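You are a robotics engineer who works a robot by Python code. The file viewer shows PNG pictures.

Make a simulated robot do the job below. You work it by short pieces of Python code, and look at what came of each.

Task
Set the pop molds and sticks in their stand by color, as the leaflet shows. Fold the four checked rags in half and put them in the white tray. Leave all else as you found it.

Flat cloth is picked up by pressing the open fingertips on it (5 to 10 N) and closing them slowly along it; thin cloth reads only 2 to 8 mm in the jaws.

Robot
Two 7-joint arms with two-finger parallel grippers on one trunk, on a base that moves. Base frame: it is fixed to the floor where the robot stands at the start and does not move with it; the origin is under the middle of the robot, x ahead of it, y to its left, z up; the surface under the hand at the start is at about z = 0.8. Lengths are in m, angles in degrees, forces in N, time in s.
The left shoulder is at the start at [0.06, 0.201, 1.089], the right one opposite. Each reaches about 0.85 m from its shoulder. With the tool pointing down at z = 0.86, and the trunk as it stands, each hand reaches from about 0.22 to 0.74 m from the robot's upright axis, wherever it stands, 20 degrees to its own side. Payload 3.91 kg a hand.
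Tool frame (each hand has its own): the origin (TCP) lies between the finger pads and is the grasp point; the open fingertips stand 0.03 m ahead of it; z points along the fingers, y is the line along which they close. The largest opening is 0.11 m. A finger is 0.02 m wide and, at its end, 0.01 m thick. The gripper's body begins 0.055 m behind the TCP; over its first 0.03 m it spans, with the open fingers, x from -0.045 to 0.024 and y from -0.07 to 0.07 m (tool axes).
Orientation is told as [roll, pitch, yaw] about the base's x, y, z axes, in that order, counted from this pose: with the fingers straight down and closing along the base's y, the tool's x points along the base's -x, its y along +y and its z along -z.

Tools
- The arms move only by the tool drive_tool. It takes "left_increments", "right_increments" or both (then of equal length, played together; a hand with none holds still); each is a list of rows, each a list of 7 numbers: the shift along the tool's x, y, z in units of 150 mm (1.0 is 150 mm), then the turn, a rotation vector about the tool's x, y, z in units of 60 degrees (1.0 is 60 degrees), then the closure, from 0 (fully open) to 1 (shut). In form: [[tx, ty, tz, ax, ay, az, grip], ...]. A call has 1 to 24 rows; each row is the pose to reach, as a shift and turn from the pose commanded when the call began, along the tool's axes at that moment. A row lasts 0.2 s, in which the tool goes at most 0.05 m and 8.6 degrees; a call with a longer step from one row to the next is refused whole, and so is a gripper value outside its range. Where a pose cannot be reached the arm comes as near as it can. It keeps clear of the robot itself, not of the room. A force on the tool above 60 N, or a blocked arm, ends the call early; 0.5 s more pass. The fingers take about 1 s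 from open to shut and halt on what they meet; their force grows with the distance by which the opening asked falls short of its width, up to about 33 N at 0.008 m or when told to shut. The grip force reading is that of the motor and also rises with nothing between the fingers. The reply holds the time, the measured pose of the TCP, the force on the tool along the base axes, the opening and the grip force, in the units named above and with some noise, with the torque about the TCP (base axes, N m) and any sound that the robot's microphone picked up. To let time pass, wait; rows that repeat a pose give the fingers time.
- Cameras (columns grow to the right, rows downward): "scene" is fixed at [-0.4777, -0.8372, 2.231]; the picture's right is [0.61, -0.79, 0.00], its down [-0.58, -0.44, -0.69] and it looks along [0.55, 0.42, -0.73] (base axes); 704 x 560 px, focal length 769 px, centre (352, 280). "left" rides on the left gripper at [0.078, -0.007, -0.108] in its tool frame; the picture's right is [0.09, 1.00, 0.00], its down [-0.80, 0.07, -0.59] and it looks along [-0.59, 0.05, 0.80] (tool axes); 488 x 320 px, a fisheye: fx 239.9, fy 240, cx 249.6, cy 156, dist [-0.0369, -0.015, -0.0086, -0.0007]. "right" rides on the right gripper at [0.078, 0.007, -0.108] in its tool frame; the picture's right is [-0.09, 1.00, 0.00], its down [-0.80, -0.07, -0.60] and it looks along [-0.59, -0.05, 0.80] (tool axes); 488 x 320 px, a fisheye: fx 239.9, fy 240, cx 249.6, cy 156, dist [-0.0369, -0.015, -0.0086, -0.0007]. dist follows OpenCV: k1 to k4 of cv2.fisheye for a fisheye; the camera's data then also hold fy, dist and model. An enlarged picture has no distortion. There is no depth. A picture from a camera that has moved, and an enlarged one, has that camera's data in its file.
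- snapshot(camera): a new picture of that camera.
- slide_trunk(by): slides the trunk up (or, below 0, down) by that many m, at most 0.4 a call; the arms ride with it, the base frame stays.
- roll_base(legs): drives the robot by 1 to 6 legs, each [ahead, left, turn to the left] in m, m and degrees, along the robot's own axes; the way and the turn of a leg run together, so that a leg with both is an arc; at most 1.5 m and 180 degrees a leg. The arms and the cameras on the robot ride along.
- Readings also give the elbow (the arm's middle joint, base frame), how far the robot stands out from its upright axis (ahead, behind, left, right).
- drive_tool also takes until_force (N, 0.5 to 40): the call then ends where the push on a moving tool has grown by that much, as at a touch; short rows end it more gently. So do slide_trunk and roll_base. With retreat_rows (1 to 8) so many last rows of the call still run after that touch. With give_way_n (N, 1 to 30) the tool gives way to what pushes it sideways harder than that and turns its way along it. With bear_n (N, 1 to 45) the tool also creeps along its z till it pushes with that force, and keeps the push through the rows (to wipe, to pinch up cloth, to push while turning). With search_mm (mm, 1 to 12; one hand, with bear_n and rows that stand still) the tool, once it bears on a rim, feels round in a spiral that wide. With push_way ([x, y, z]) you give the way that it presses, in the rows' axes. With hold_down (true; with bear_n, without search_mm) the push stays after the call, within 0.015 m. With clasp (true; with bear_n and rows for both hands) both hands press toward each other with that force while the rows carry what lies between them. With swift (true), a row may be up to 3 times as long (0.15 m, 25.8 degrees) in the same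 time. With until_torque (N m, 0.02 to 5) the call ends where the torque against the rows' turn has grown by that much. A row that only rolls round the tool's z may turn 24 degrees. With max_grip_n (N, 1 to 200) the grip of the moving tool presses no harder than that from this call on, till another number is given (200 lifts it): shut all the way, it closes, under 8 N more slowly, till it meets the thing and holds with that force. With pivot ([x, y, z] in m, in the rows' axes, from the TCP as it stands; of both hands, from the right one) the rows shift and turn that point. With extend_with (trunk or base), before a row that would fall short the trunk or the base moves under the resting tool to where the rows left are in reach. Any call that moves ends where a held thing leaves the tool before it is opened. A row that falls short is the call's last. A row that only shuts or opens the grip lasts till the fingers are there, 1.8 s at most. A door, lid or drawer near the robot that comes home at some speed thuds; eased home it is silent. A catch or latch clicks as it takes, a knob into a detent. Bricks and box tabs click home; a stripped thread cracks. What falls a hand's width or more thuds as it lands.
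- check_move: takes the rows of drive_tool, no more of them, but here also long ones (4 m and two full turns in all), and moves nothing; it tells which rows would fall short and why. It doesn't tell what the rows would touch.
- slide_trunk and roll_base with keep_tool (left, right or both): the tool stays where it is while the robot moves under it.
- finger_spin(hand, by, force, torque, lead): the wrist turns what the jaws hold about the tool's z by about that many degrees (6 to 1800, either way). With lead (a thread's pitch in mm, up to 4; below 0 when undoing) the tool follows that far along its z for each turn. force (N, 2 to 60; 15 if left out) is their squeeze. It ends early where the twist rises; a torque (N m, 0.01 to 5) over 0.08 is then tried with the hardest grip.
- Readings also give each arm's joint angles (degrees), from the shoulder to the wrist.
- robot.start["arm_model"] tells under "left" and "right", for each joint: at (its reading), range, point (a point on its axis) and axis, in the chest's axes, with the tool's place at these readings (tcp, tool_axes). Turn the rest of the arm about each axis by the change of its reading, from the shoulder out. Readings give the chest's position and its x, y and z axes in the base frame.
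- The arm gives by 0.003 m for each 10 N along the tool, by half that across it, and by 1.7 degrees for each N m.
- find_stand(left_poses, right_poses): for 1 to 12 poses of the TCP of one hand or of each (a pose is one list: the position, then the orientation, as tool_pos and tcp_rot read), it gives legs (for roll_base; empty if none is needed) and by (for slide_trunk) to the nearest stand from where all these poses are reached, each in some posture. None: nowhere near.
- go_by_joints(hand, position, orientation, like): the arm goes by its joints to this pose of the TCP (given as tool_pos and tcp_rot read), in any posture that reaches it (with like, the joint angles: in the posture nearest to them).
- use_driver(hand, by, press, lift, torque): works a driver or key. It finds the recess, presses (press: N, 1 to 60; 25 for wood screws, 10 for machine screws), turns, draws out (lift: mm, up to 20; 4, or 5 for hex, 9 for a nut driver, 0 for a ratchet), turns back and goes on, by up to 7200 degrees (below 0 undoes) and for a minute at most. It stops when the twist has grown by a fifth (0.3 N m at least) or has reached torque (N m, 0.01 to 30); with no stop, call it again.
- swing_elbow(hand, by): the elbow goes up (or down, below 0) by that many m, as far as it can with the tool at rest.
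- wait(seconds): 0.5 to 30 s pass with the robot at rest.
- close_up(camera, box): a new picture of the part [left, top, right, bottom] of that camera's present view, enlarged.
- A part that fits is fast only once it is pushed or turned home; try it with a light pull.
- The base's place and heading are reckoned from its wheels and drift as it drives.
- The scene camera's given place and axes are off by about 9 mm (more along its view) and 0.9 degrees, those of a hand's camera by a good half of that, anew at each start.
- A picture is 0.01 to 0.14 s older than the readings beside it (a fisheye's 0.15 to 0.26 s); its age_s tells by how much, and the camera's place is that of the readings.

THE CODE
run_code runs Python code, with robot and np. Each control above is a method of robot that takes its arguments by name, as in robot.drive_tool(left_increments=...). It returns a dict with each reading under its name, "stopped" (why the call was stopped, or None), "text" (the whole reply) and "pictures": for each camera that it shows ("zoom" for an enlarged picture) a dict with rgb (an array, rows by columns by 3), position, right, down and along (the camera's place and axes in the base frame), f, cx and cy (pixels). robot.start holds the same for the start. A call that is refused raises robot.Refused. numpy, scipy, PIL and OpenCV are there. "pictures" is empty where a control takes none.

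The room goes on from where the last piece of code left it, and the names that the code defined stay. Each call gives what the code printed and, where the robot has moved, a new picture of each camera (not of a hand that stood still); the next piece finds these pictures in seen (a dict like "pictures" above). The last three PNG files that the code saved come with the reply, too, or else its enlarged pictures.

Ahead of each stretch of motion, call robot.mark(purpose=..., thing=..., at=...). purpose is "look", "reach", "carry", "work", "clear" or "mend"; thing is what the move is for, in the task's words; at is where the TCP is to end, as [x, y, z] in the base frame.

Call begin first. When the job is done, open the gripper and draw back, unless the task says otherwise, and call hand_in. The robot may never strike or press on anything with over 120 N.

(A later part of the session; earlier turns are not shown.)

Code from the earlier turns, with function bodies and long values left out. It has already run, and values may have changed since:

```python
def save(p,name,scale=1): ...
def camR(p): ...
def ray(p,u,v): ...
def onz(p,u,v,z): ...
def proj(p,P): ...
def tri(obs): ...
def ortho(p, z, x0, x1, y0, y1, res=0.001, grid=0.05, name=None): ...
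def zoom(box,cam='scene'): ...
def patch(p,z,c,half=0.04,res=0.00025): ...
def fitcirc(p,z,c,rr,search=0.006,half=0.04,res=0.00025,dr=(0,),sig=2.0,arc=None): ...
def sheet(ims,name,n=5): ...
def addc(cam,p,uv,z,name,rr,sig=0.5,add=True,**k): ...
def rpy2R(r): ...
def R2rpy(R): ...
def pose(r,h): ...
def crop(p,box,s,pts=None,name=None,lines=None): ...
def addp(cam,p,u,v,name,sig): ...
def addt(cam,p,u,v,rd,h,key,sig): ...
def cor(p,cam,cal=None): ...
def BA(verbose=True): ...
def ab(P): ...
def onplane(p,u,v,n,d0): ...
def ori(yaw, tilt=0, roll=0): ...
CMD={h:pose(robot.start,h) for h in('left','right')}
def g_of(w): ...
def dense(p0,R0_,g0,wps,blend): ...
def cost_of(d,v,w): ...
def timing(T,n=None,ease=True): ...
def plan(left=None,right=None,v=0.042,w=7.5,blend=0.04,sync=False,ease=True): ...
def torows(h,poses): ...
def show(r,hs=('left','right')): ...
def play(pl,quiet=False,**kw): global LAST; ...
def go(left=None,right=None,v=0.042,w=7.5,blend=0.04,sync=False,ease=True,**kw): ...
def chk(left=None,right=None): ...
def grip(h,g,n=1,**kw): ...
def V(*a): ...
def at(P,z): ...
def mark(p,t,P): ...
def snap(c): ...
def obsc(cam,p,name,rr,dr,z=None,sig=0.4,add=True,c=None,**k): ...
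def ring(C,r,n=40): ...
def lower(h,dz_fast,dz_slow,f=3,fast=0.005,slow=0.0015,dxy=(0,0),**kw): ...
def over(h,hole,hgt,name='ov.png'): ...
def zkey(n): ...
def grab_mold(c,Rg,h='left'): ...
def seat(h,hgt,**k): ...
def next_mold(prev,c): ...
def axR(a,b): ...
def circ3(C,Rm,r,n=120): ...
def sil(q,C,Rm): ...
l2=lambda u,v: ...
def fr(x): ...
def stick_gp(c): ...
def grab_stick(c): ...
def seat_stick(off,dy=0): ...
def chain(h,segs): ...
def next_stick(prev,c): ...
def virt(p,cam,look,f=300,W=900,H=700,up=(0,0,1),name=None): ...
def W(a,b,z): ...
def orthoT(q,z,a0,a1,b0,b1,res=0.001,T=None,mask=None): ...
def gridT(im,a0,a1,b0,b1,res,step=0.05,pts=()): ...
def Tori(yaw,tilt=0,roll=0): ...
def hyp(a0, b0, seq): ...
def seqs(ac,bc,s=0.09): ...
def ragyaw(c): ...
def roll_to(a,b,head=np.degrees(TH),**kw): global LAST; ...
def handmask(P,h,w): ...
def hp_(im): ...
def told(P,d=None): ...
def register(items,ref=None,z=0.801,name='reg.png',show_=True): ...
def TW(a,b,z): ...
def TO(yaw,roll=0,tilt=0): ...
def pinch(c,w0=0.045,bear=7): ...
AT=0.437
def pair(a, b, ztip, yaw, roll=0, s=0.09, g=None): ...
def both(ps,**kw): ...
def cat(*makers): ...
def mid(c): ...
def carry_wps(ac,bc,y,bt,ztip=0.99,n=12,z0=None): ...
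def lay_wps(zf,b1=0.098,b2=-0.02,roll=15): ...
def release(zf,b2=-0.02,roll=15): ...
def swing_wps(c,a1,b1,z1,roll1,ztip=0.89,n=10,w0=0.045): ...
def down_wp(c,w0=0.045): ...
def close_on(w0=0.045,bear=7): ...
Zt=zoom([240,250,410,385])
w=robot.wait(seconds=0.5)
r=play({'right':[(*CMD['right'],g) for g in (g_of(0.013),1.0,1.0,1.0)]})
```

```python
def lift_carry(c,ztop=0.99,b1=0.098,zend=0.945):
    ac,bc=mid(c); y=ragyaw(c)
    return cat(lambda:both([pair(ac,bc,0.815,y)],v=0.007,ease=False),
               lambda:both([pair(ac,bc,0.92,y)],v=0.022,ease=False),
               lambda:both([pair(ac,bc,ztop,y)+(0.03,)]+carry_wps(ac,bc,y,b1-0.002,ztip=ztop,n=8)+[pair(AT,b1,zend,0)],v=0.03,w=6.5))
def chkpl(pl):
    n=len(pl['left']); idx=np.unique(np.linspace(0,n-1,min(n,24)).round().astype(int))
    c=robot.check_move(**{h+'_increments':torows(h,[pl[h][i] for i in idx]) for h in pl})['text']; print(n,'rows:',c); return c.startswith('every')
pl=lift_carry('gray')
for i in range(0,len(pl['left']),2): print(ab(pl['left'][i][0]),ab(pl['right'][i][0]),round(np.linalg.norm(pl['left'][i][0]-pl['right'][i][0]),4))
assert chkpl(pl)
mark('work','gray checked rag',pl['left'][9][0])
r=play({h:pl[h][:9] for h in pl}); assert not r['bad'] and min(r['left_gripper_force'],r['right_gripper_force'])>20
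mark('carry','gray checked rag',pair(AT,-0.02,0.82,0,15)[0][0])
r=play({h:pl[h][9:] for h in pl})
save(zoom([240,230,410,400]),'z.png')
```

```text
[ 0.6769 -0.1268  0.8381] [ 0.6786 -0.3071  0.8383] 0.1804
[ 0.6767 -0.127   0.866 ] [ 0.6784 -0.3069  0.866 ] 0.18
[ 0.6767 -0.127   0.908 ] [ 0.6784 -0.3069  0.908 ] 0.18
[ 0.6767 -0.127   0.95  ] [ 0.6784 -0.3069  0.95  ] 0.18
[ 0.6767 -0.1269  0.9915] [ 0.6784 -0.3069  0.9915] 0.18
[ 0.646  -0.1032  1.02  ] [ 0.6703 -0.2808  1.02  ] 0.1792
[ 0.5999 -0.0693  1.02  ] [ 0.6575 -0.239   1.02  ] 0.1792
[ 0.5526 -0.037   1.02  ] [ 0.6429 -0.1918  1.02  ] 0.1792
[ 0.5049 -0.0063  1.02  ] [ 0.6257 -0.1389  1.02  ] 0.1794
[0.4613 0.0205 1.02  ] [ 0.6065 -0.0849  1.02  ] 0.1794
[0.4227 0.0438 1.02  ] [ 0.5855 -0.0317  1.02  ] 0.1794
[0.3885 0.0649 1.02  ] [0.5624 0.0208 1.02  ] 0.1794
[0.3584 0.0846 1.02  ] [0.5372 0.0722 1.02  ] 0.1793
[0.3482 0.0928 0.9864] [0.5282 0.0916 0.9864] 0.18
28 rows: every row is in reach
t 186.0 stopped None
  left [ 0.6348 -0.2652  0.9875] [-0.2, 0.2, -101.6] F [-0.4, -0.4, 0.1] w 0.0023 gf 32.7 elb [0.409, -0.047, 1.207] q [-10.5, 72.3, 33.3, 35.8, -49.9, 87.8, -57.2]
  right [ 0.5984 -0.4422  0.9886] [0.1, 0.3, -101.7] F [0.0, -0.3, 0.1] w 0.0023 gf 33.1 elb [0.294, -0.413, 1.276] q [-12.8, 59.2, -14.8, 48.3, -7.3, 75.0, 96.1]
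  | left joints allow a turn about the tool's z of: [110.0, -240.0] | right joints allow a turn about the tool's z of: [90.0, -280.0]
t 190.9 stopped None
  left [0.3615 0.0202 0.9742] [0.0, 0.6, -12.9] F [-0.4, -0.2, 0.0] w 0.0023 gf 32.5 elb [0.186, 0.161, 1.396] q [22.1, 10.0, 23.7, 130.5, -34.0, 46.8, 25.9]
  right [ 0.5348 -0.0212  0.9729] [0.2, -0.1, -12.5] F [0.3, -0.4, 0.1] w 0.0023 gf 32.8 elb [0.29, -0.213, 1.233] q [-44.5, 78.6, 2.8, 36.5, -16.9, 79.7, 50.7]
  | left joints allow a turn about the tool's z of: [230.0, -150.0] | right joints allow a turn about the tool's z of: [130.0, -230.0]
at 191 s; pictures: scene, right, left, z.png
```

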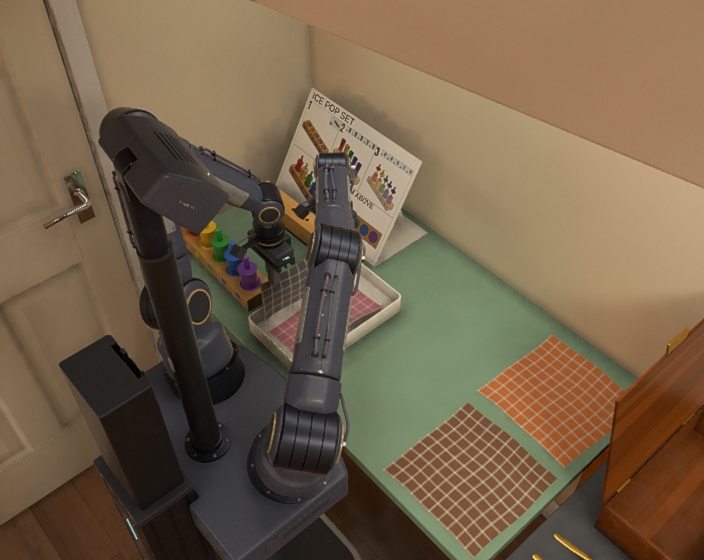

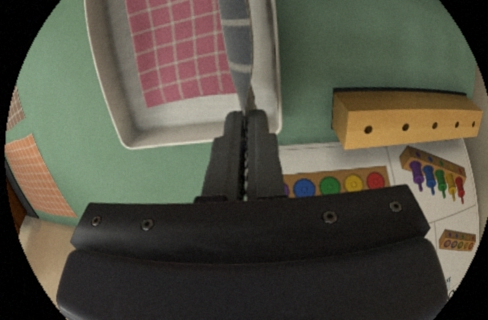

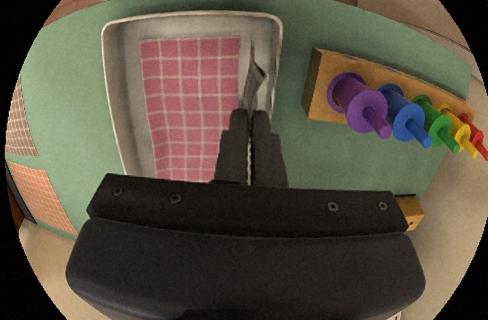

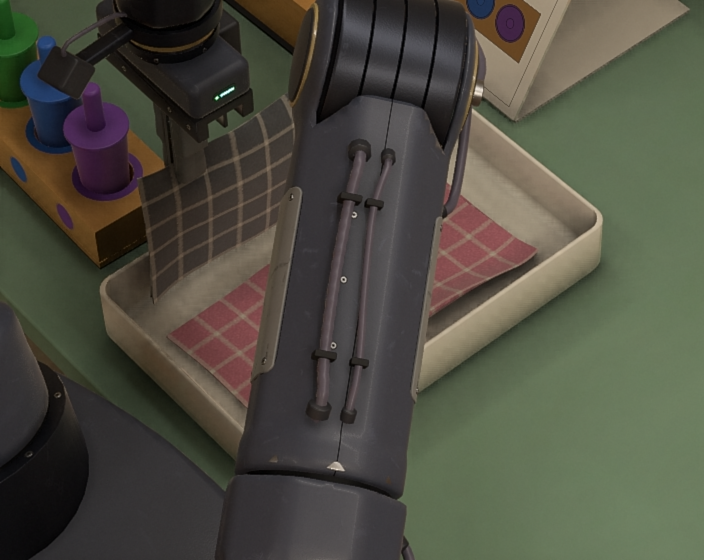

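```python
q=cor(Zt,'scene'); print([ab(onz(q,u,v,0.806)) for u,v in[(120,341),(446,130),(584,233),(259,461)]])
zf=0.809
r=play(both(lay_wps(zf,b2=-0.018),v=0.014)); assert not r['bad']
mark('clear','gray checked rag',pair(AT,-0.05,0.92,0,5)[0][0])
ps=release(zf,b2=-0.018)
r=play(both(ps+[pair(AT,-0.05,0.92,0,5,g=g_of(0.035))],v=0.02))
Lb=snap('left');Rb=snap('right')
save(Lb,'l.png',2); save(Rb,'r.png',2); save(zoom([240,230,410,400]),'z.png')
```

```text
[array([0.3068, 0.0847, 0.806 ]), array([0.554 , 0.0847, 0.806 ]), array([ 0.5608, -0.0315,  0.806 ]), array([ 0.3132, -0.0346,  0.806 ])]
t 194.4 stopped None
  left [ 0.3331 -0.1012  0.8488] [14.8, 0.5, -12.6] F [0.0, -0.1, 0.2] w 0.0023 gf 32.3 elb [0.36, 0.012, 1.31] q [-11.1, 50.4, 15.7, 126.5, -69.3, 47.6, 90.1]
  right [ 0.5084 -0.142   0.8475] [15.1, -0.1, -12.5] F [-0.3, -0.6, 0.1] w 0.0023 gf 33.2 elb [0.314, -0.344, 1.253] q [-23.3, 67.9, 7.1, 78.4, -18.6, 37.4, 41.3]
  | left joints allow a turn about the tool's z of: [270.0, -200.0] | right joints allow a turn about the tool's z of: [180.0, -240.0]
t 197.5 stopped None
  left [ 0.3277 -0.1277  0.9491] [5.3, 0.3, -12.8] F [-0.2, -0.2, 0.1] w 0.0361 gf 0.1 elb [0.299, 0.083, 1.364] q [-4.9, 32.5, 30.4, 126.4, -48.6, 52.8, 72.6]
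  right [ 0.502  -0.1681  0.9471] [5.1, -0.2, -12.6] F [0.0, -0.9, 0.2] w 0.0361 gf 0.0 elb [0.273, -0.337, 1.312] q [-29.9, 57.2, 3.7, 76.8, -19.4, 55.5, 44.6]
  | left joints allow a turn about the tool's z of: [260.0, -200.0] | right joints allow a turn about the tool's z of: [160.0, -240.0]
at 198 s; pictures: scene, right, left, l.png, r.png, z.png
```

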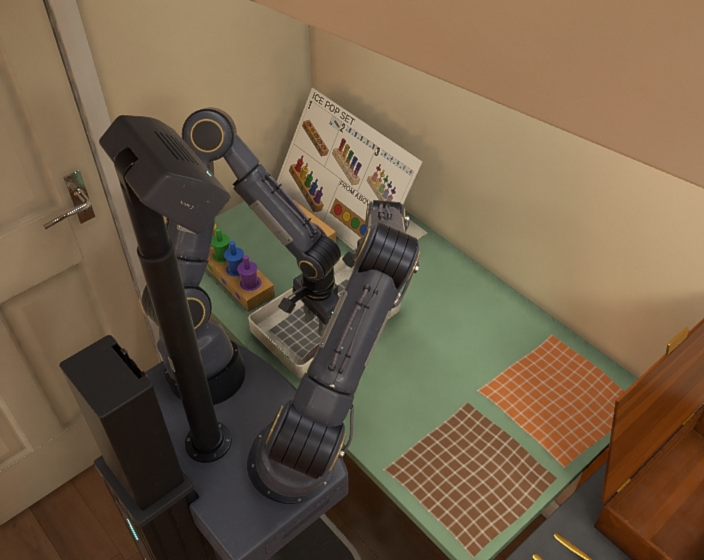

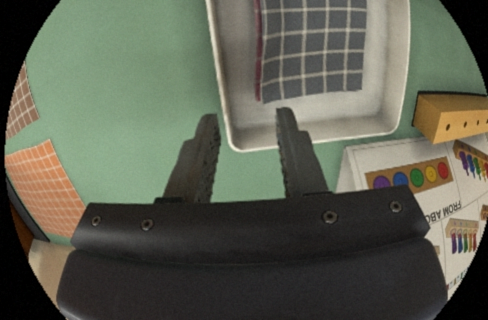

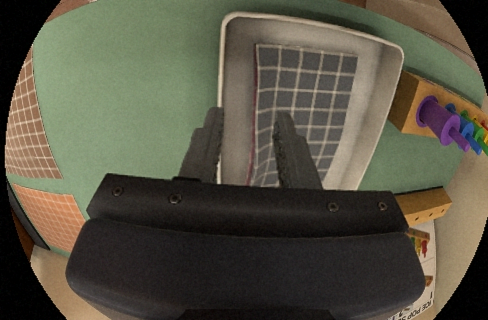

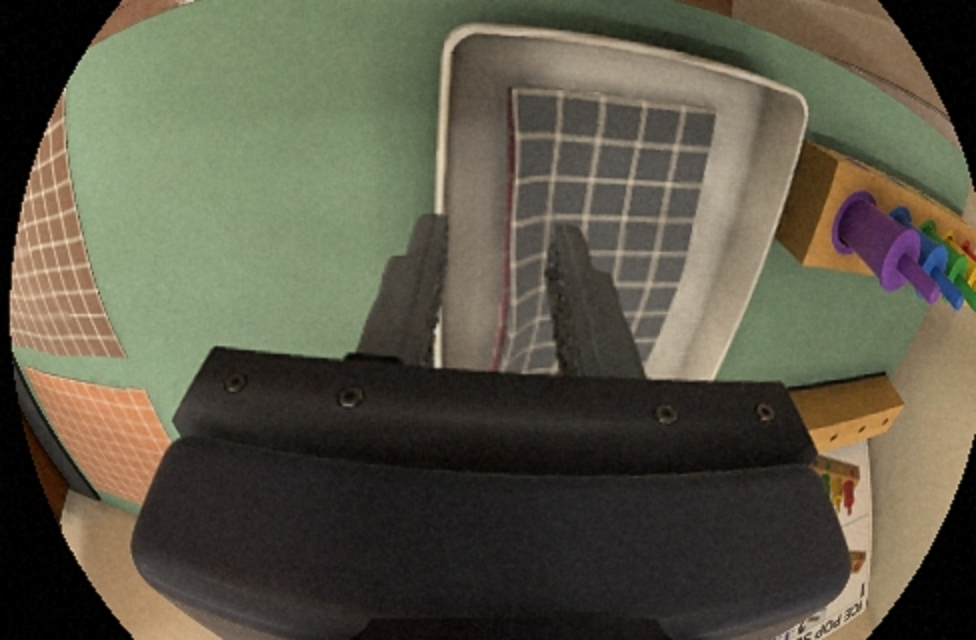

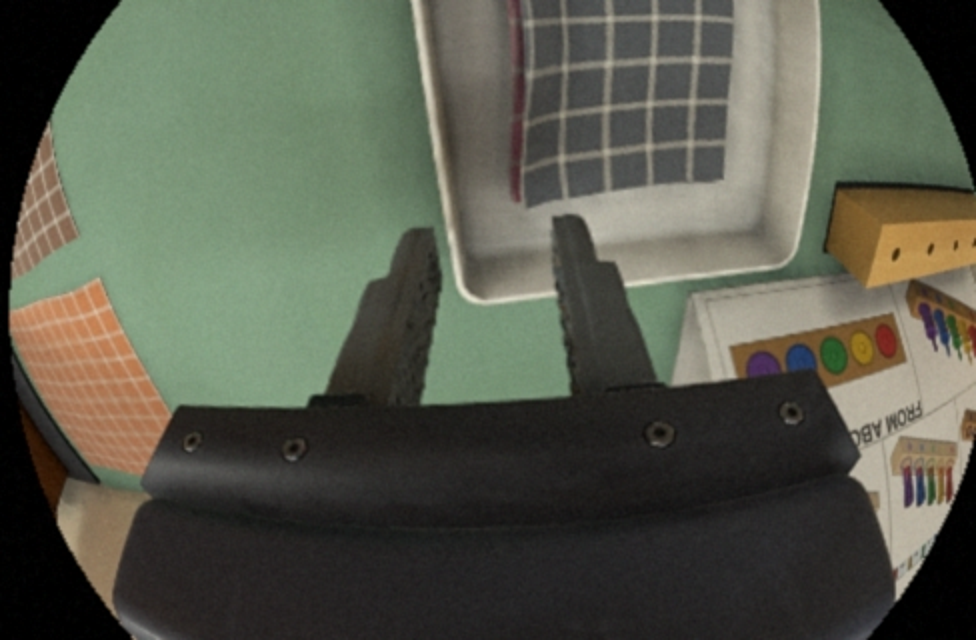

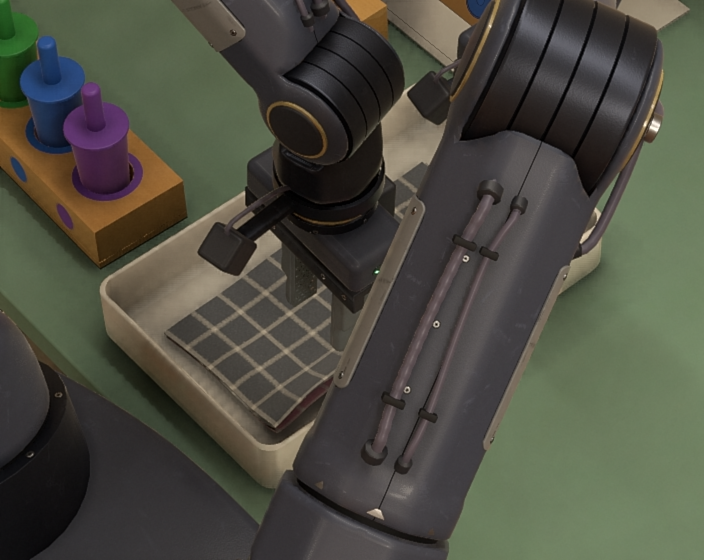

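```python
def close_on(w0=0.045,bear=7):
    gs=[g_of(w0)]*4+[g_of(w) for w in np.linspace(w0,0.017,5)[1:]]+[1.0]*2
    return play({h:[(*CMD[h],g) for g in gs] for h in('left','right')},bear_n=bear)
pl=both(swing_wps('brown',AT,-0.05,0.92,5,ztip=0.87)+[down_wp('brown')],v=0.04,w=7.5)
pl=cat(lambda:both(swing_wps('brown',AT,-0.05,0.92,5,ztip=0.87)+[pair(*mid('brown'),0.81,ragyaw('brown'))],v=0.04,w=7.5),lambda:both([down_wp('brown')],v=0.003,ease=False))
assert chkpl(pl)
mark('reach','brown checked rag',pl['left'][-1][0])
r=play(pl); assert not r['bad']
mark('work','brown checked rag',pl['left'][-1][0]-V(0,0,0.005))
r=close_on()
Zt=zoom([240,250,410,385]); save(Zt,'z.png')
```

```text
19 rows: every row is in reach
t 202.3 stopped None
  left [ 0.2971 -0.4727  0.8348] [-0.6, 0.2, -102.7] F [-0.5, -0.4, 0.2] w 0.0441 gf 0.1 elb [0.343, -0.188, 1.162] q [-33.2, 88.8, 40.3, 64.5, -62.8, 67.4, -3.7]
  right [ 0.2609 -0.6502  0.8317] [0.2, 0.0, -102.2] F [-1.0, -1.8, 2.5] w 0.0441 gf 0.4 elb [0.167, -0.551, 1.321] q [21.2, 36.8, -23.0, 107.5, -4.5, 24.9, 55.2]
  | left joints allow a turn about the tool's z of: [170.0, -230.0] | right joints allow a turn about the tool's z of: [170.0, -280.0]
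t 206.9 stopped None
  left [ 0.2974 -0.4734  0.8314] [-0.1, 0.0, -102.7] F [-0.6, -1.3, 4.7] w 0.0023 gf 20.4 elb [0.342, -0.189, 1.161] q [-33.5, 89.0, 39.7, 64.4, -63.0, 66.6, -3.5]
  right [ 0.2616 -0.6491  0.8316] [0.0, 0.2, -102.1] F [0.2, 1.1, 9.7] w 0.0023 gf 22.3 elb [0.168, -0.551, 1.32] q [21.1, 37.1, -22.9, 107.2, -4.4, 25.4, 55.1]
  | left joints allow a turn about the tool's z of: [170.0, -230.0] | right joints allow a turn about the tool's z of: [170.0, -280.0]
at 207 s; pictures: scene, right, left, z.png
```

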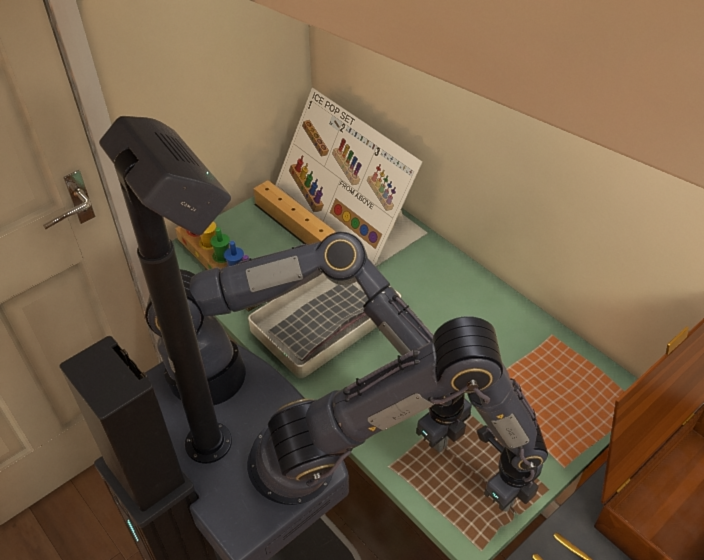

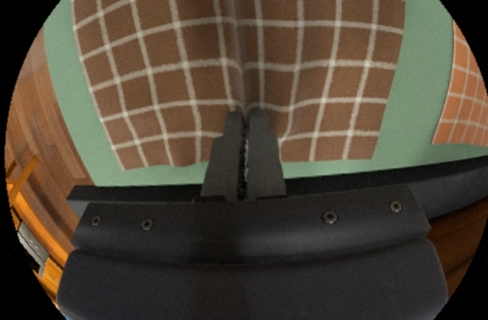

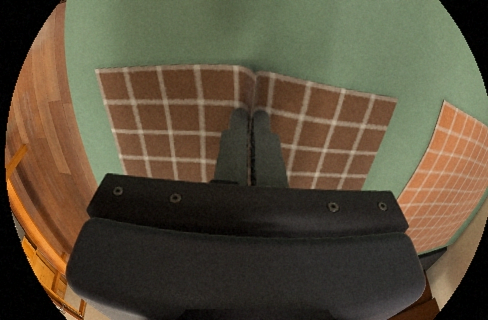

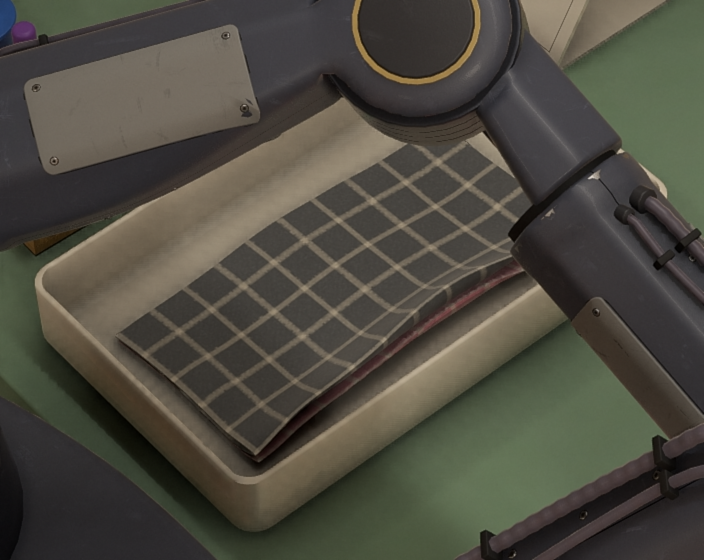

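```python
Rc=snap('right'); a=crop(Rc,(100,20,400,200),3); Zq=zoom([460,440,570,550]); sheet([a,Zq['rgb']],'r.png')
box=(0.28,0.60,-0.08,0.13)
sheet([gridT(orthoT(q_,0.81,*box,res=0.0005,T=T_),*box,0.0005) for q_,T_ in((cor(Zt,'scene'),None),(cor(Lb,'left'),told),(cor(Rb,'right'),told))],'t.png')
```

```text
at 207 s; pictures: r.png, t.png
```

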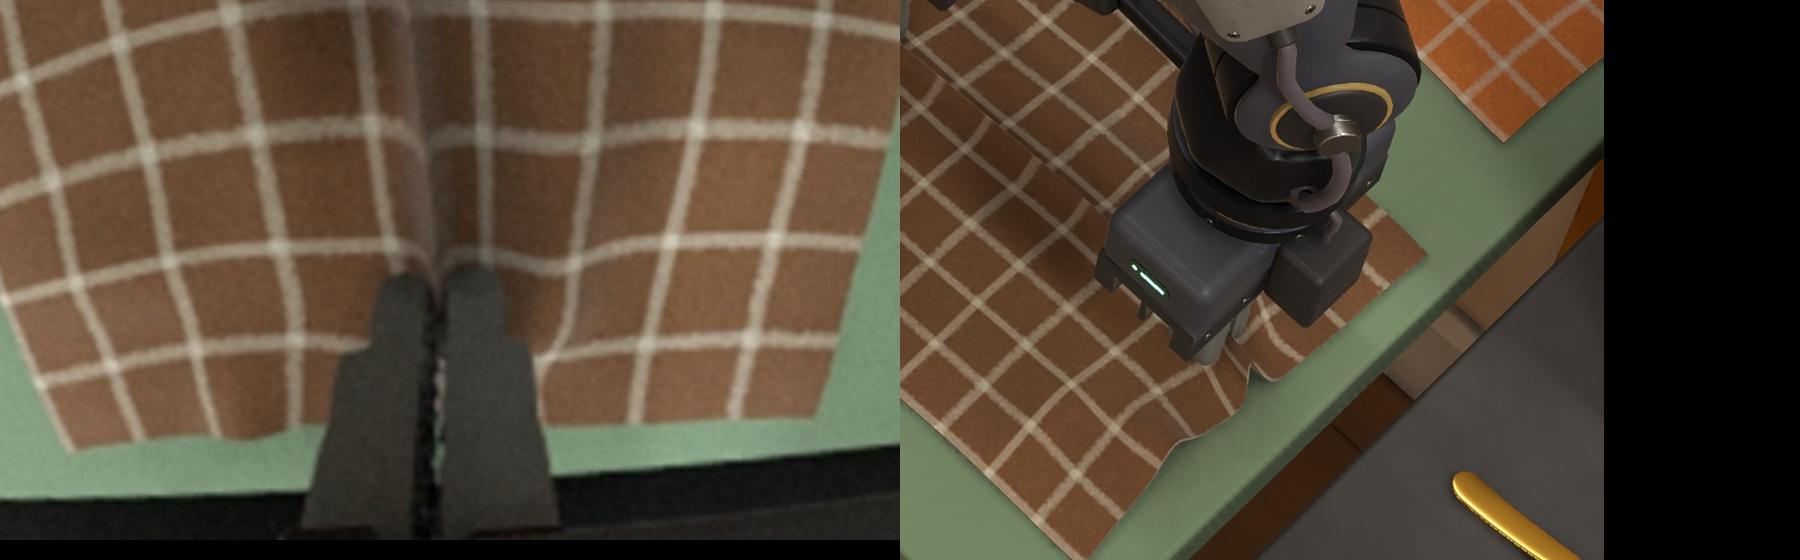

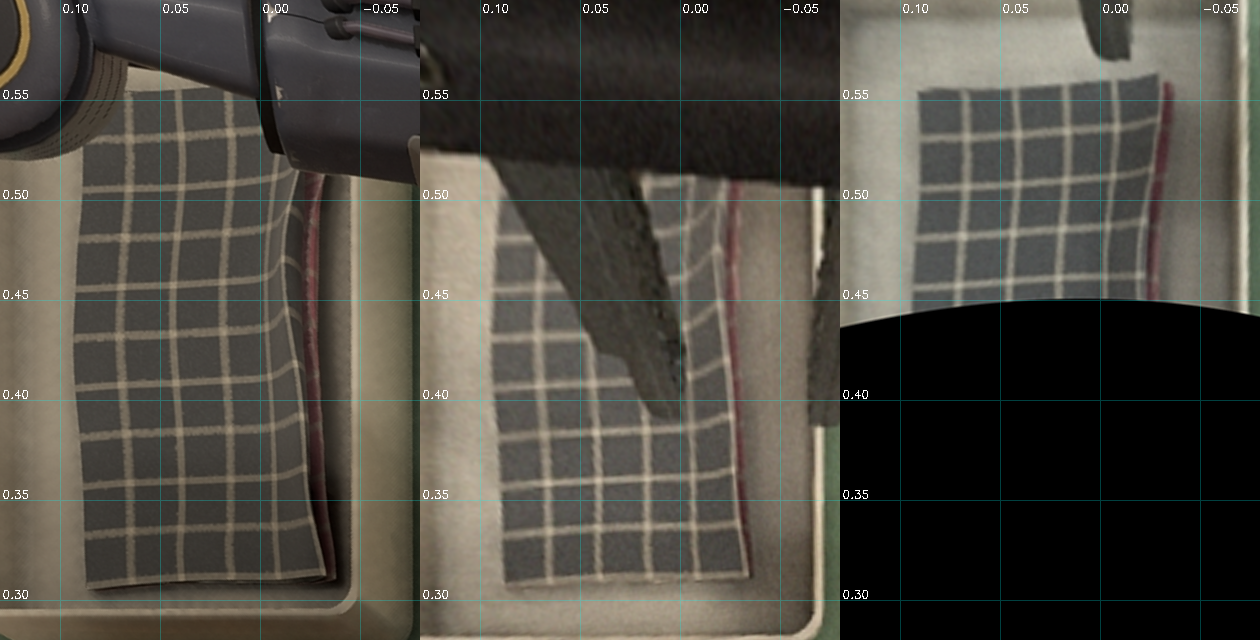

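```python
pl=lift_carry('brown',b1=0.094,zend=0.95)
assert chkpl(pl)
mark('work','brown checked rag',pl['left'][9][0])
r=play({h:pl[h][:9] for h in pl}); assert not r['bad'] and min(r['left_gripper_force'],r['right_gripper_force'])>18
Zq=zoom([420,380,590,550]); save(Zq,'zq.png')
mark('carry','brown checked rag',pair(AT,-0.02,0.82,0,15)[0][0])
r=play({h:pl[h][9:] for h in pl})
save(zoom([240,230,410,400]),'z.png')
```

```text
35 rows: every row is in reach
t 209.2 stopped None
  left [ 0.2997 -0.4732  0.9897] [-0.2, 0.0, -102.7] F [-0.7, -1.9, -0.3] w 0.0023 gf 20.5 elb [0.328, -0.164, 1.24] q [-36.4, 74.9, 45.8, 61.9, -54.3, 81.8, -7.3]
  right [ 0.2591 -0.6488  0.9896] [0.3, 0.1, -102.6] F [0.5, 1.1, -0.8] w 0.0023 gf 21.9 elb [0.074, -0.49, 1.395] q [7.1, 14.6, -29.3, 105.7, -11.8, 50.0, 61.8]
  | left joints allow a turn about the tool's z of: [170.0, -230.0] | right joints allow a turn about the tool's z of: [160.0, -240.0]
t 215.4 stopped None
  left [0.3611 0.0166 0.9779] [0.2, 0.4, -12.7] F [2.1, -0.6, 0.2] w 0.0023 gf 20.8 elb [0.186, 0.17, 1.391] q [31.8, 10.5, 35.6, 130.4, -36.1, 48.8, 29.3]
  right [ 0.5367 -0.0239  0.9778] [0.1, 0.0, -12.9] F [-2.5, 0.3, 0.3] w 0.0023 gf 22.4 elb [0.293, -0.217, 1.232] q [-43.6, 78.4, 5.2, 35.7, -19.3, 81.0, 51.4]
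  | left joints allow a turn about the tool's z of: [230.0, -150.0] | right joints allow a turn about the tool's z of: [130.0, -230.0]
at 215 s; pictures: scene, right, left, zq.png, z.png
```

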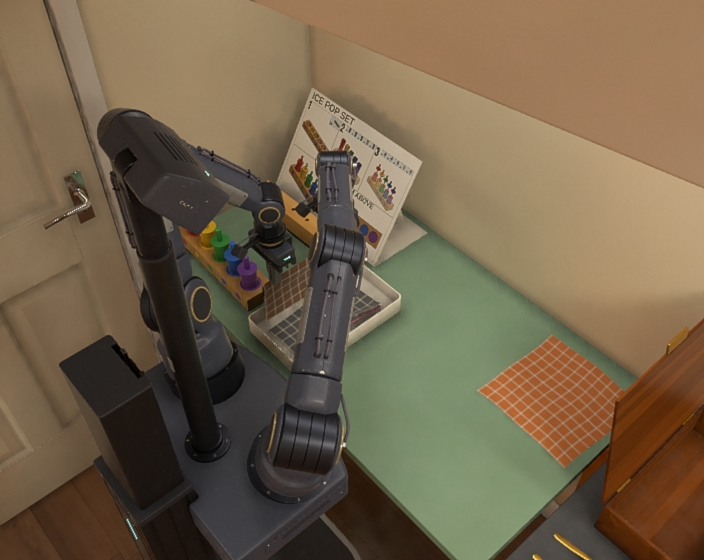

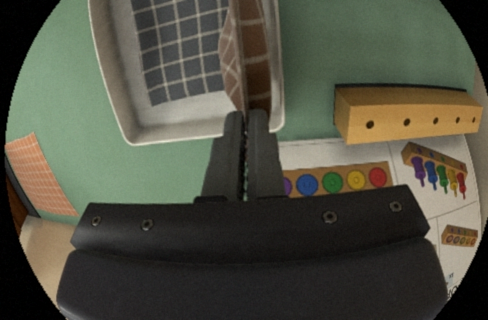

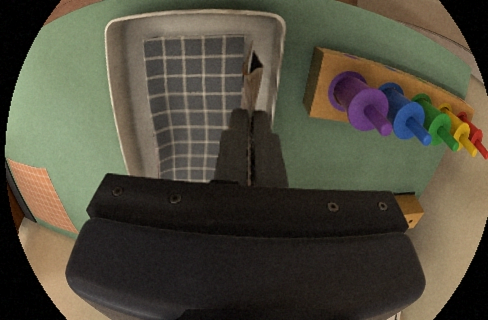

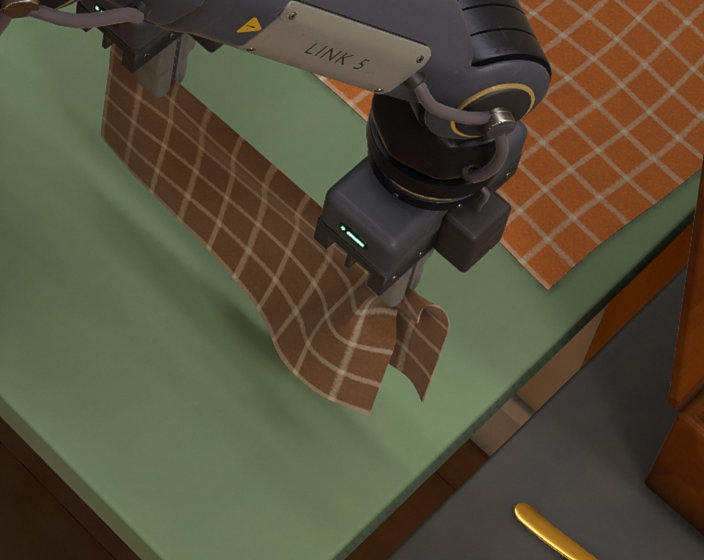

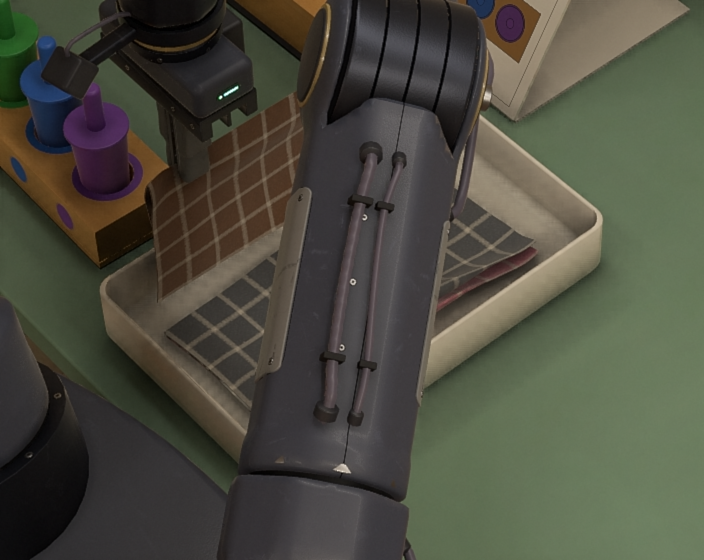

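```python
Rz=zoom([180,0,310,130],'right'); Rz2=zoom([100,0,400,150],'right'); Lz=zoom([190,10,320,140],'left')
save(Rz,'a.png',2); save(Rz2,'b.png',2); save(Lz,'c.png',2)
```

```text
at 217 s; pictures: a.png, b.png, c.png
```

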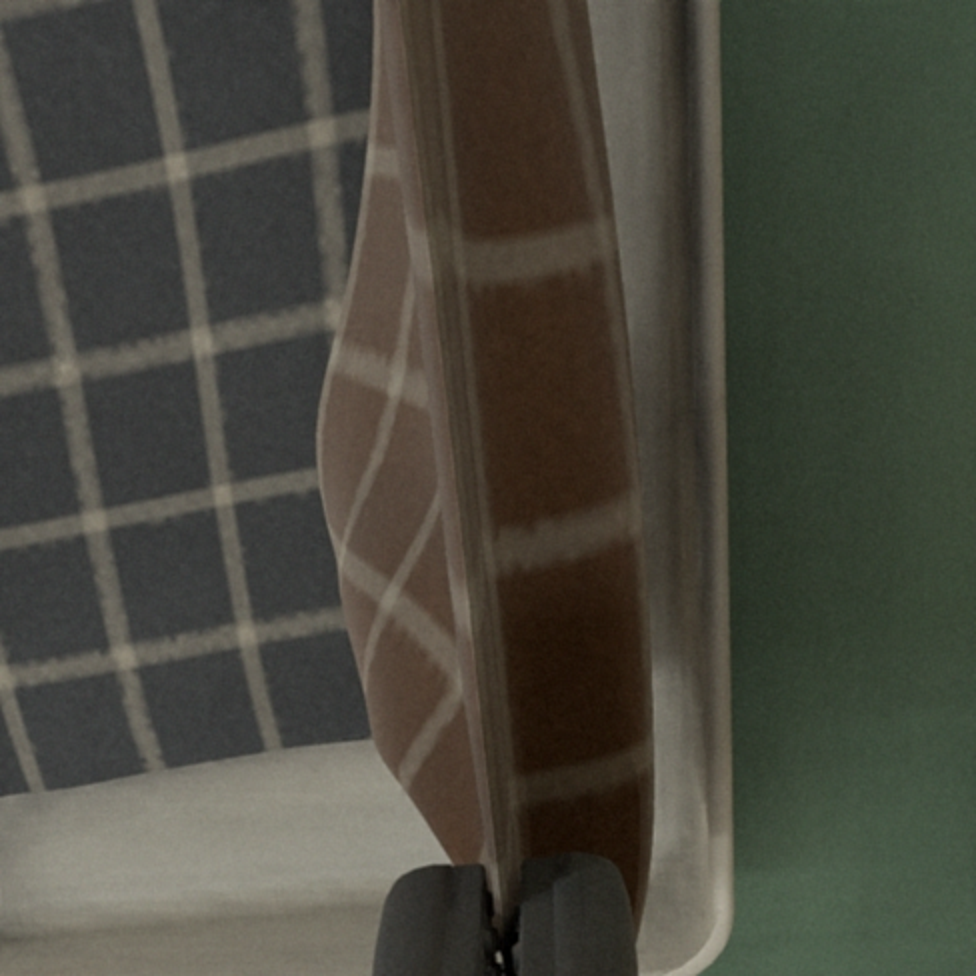

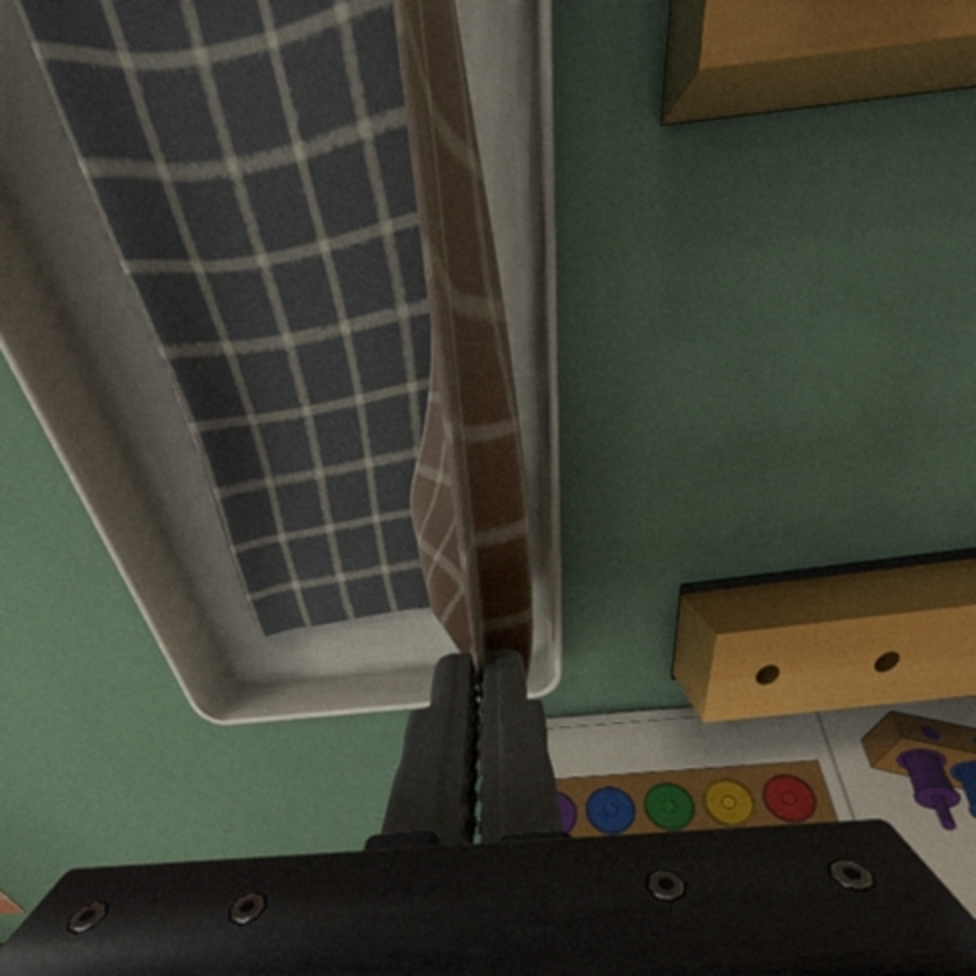

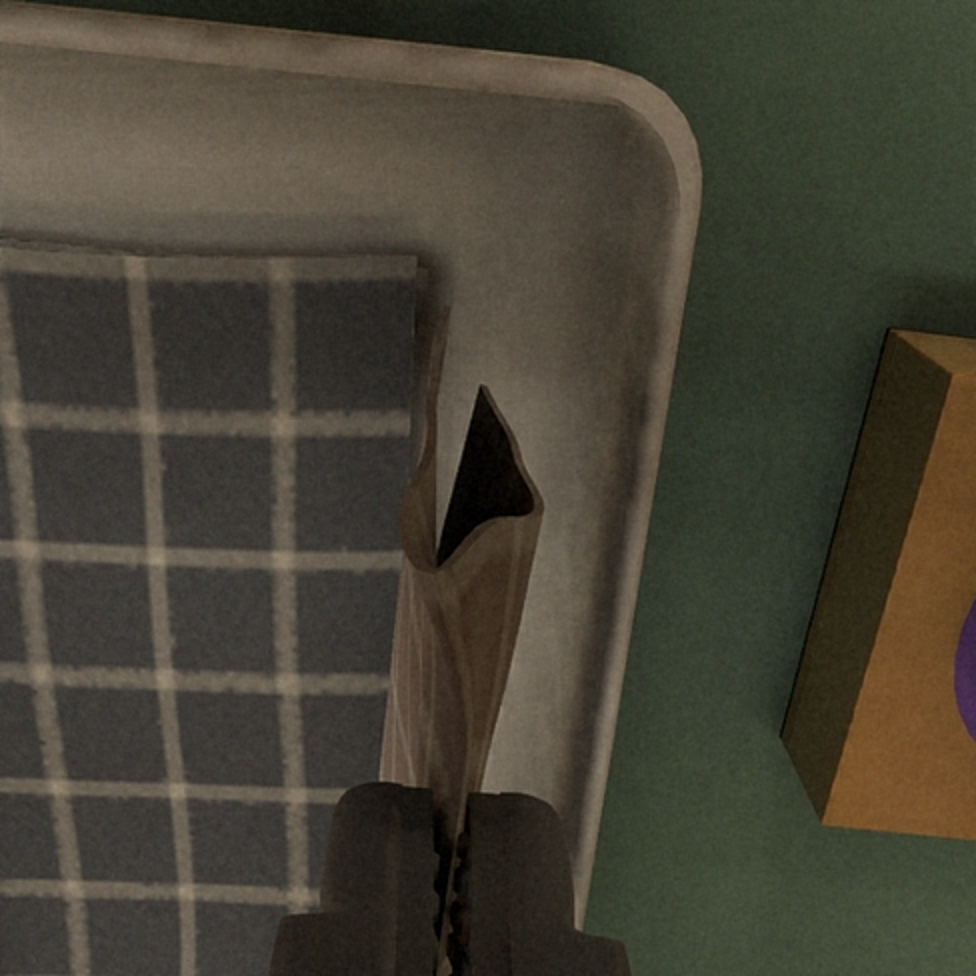

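```python
def lay2(zf,b1,b2,roll=15,s=0.0895):
    return [pair(AT,b1-0.005,zf+0.110,0,roll*0.5,s=s)+(0.008,),pair(AT,b1-0.042,zf+0.092,0,roll*0.8,s=s)+(0.02,),pair(AT,b2+0.032,zf+0.052,0,roll,s=s)+(0.02,),pair(AT,b2,zf+0.012,0,roll,s=s)]
zf=0.814
pl=both(lay2(zf,0.094,-0.026),v=0.013); assert chkpl(pl)
r=play(pl); assert not r['bad']
Rz2=zoom([100,0,400,150],'right'); Lz=zoom([170,20,400,190],'left')
save(Rz2,'b.png',2); save(Lz,'c.png',2); save(zoom([240,230,410,400]),'z.png')
```

```text
16 rows: every row is in reach
t 220.7 stopped None
  left [ 0.3327 -0.1089  0.8528] [15.2, 0.2, -12.6] F [2.4, -0.5, 0.1] w 0.0023 gf 20.3 elb [0.375, 0.029, 1.293] q [-5.5, 52.5, 24.1, 125.7, -72.1, 54.5, 92.8]
  right [ 0.5082 -0.1495  0.8528] [15.0, -0.1, -12.7] F [-2.5, 0.0, 0.0] w 0.0023 gf 22.3 elb [0.313, -0.354, 1.255] q [-21.7, 66.8, 8.8, 79.2, -21.0, 38.1, 42.5]
  | left joints allow a turn about the tool's z of: [270.0, -190.0] | right joints allow a turn about the tool's z of: [180.0, -240.0]
at 221 s; pictures: scene, right, left, b.png, c.png, z.png
```

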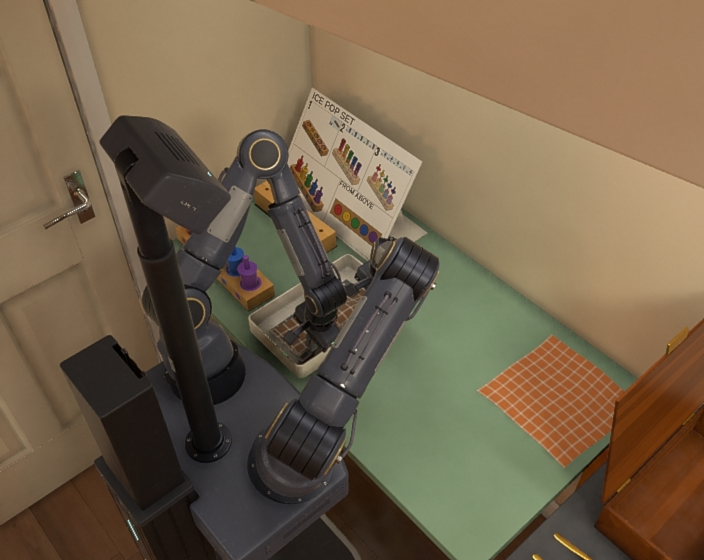

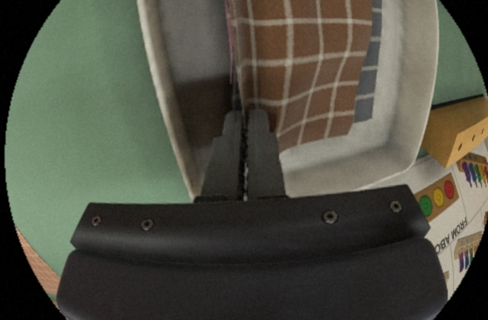

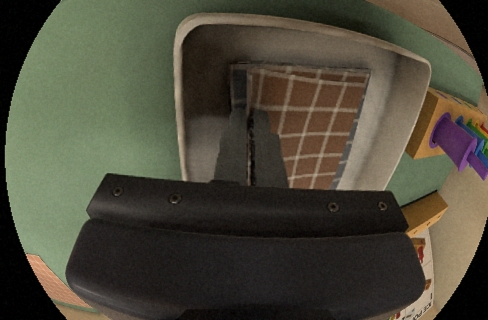

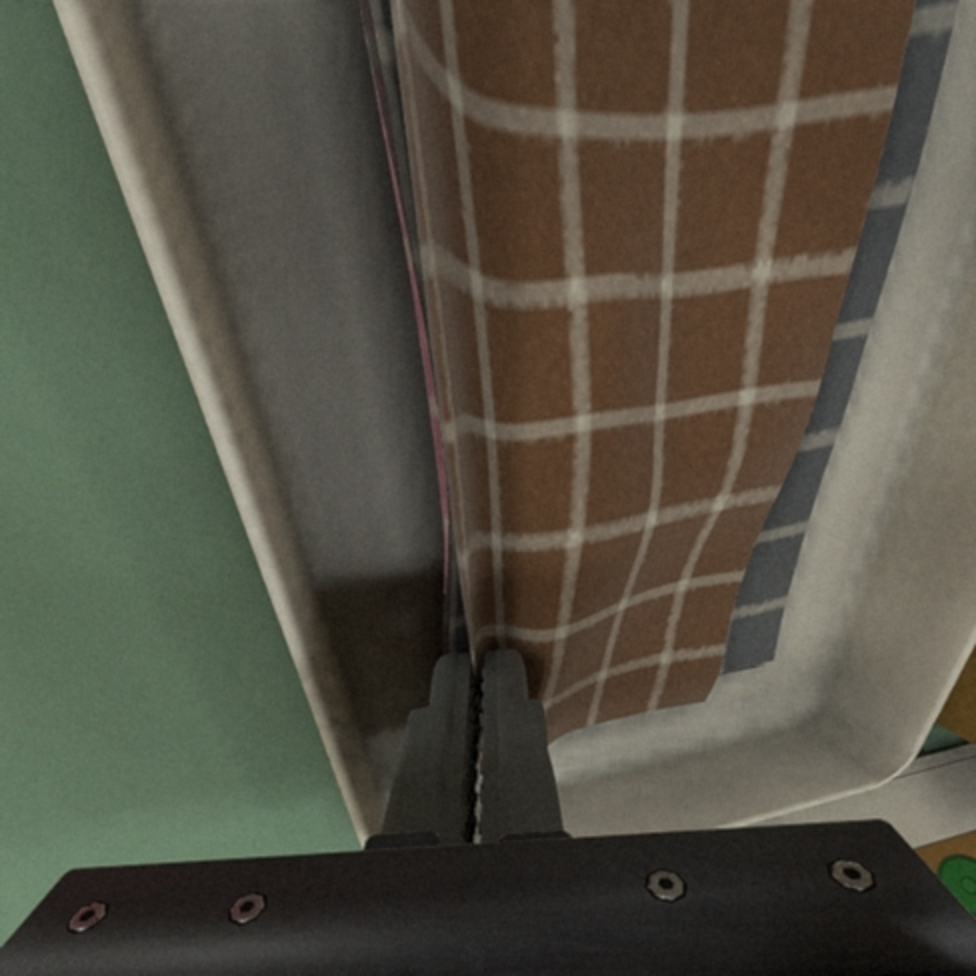

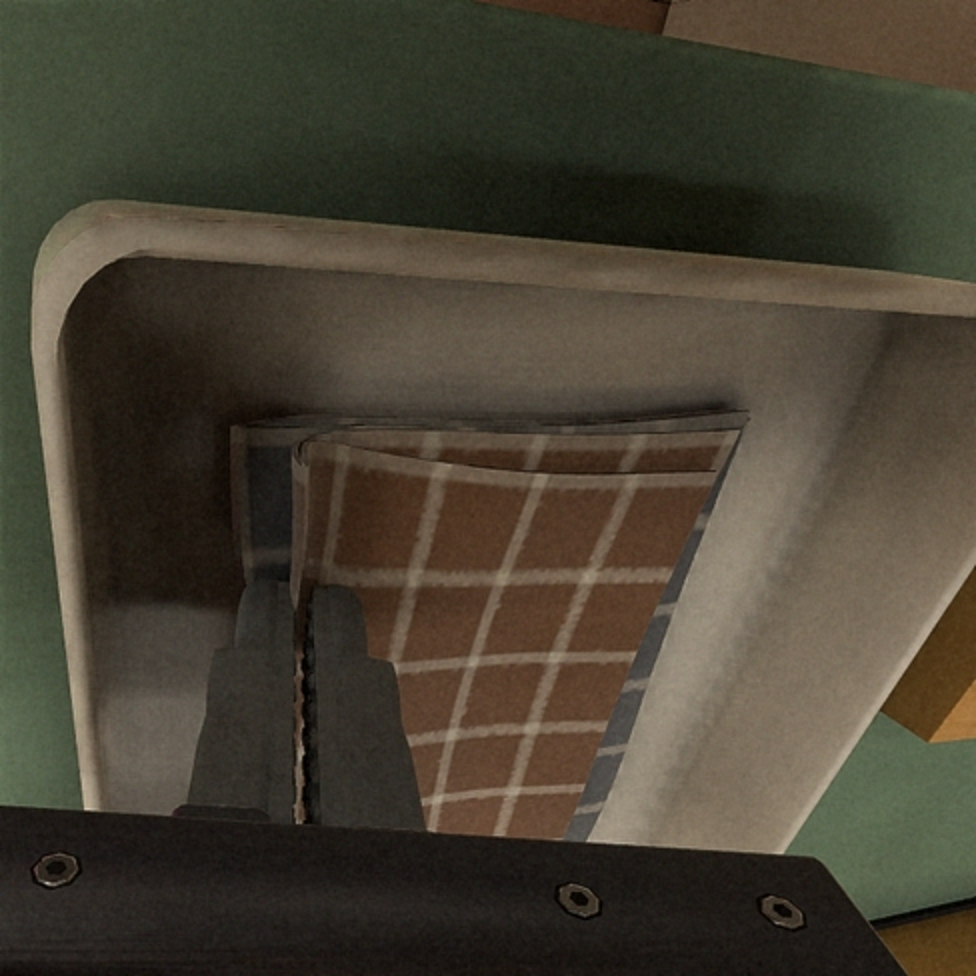

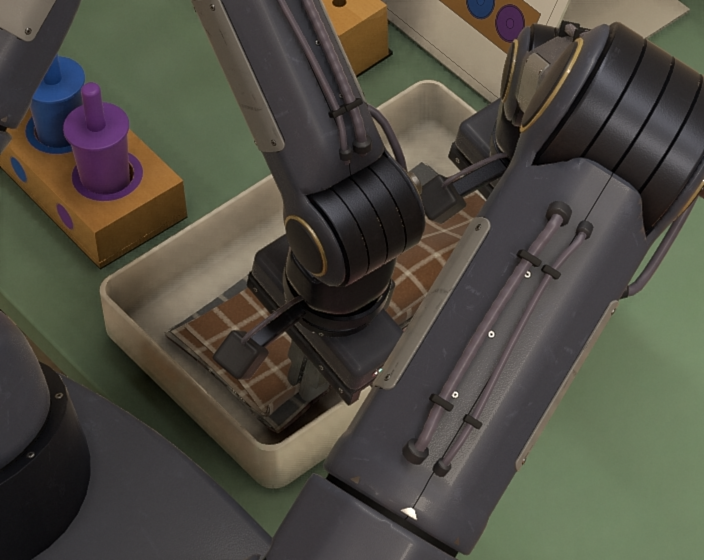

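```python
mark('clear','brown checked rag',pair(AT,-0.055,0.92,0,5)[0][0])
ps=release(zf,b2=-0.026)
r=play(both(ps+[pair(AT,-0.055,0.92,0,5,g=g_of(0.035))],v=0.02))
Rz2=zoom([230,0,400,130],'right'); Lz=zoom([230,20,400,190],'left')
save(Rz2,'b.png',2); save(Lz,'c.png',2); save(zoom([240,250,390,400]),'z.png')
```

```text
t 224.4 stopped None
  left [ 0.3274 -0.1321  0.9481] [5.0, 0.6, -12.7] F [-0.4, -0.3, 0.0] w 0.0357 gf 0.1 elb [0.32, 0.096, 1.344] q [2.2, 36.1, 39.8, 125.8, -53.0, 57.2, 77.1]
  right [ 0.5038 -0.1741  0.9482] [5.0, 0.0, -12.7] F [-0.1, -0.6, -0.1] w 0.0353 gf 0.0 elb [0.275, -0.346, 1.309] q [-28.0, 57.0, 5.9, 76.7, -21.5, 56.4, 45.4]
  | left joints allow a turn about the tool's z of: [270.0, -200.0] | right joints allow a turn about the tool's z of: [160.0, -240.0]
at 224 s; pictures: scene, right, left, b.png, c.png, z.png
```

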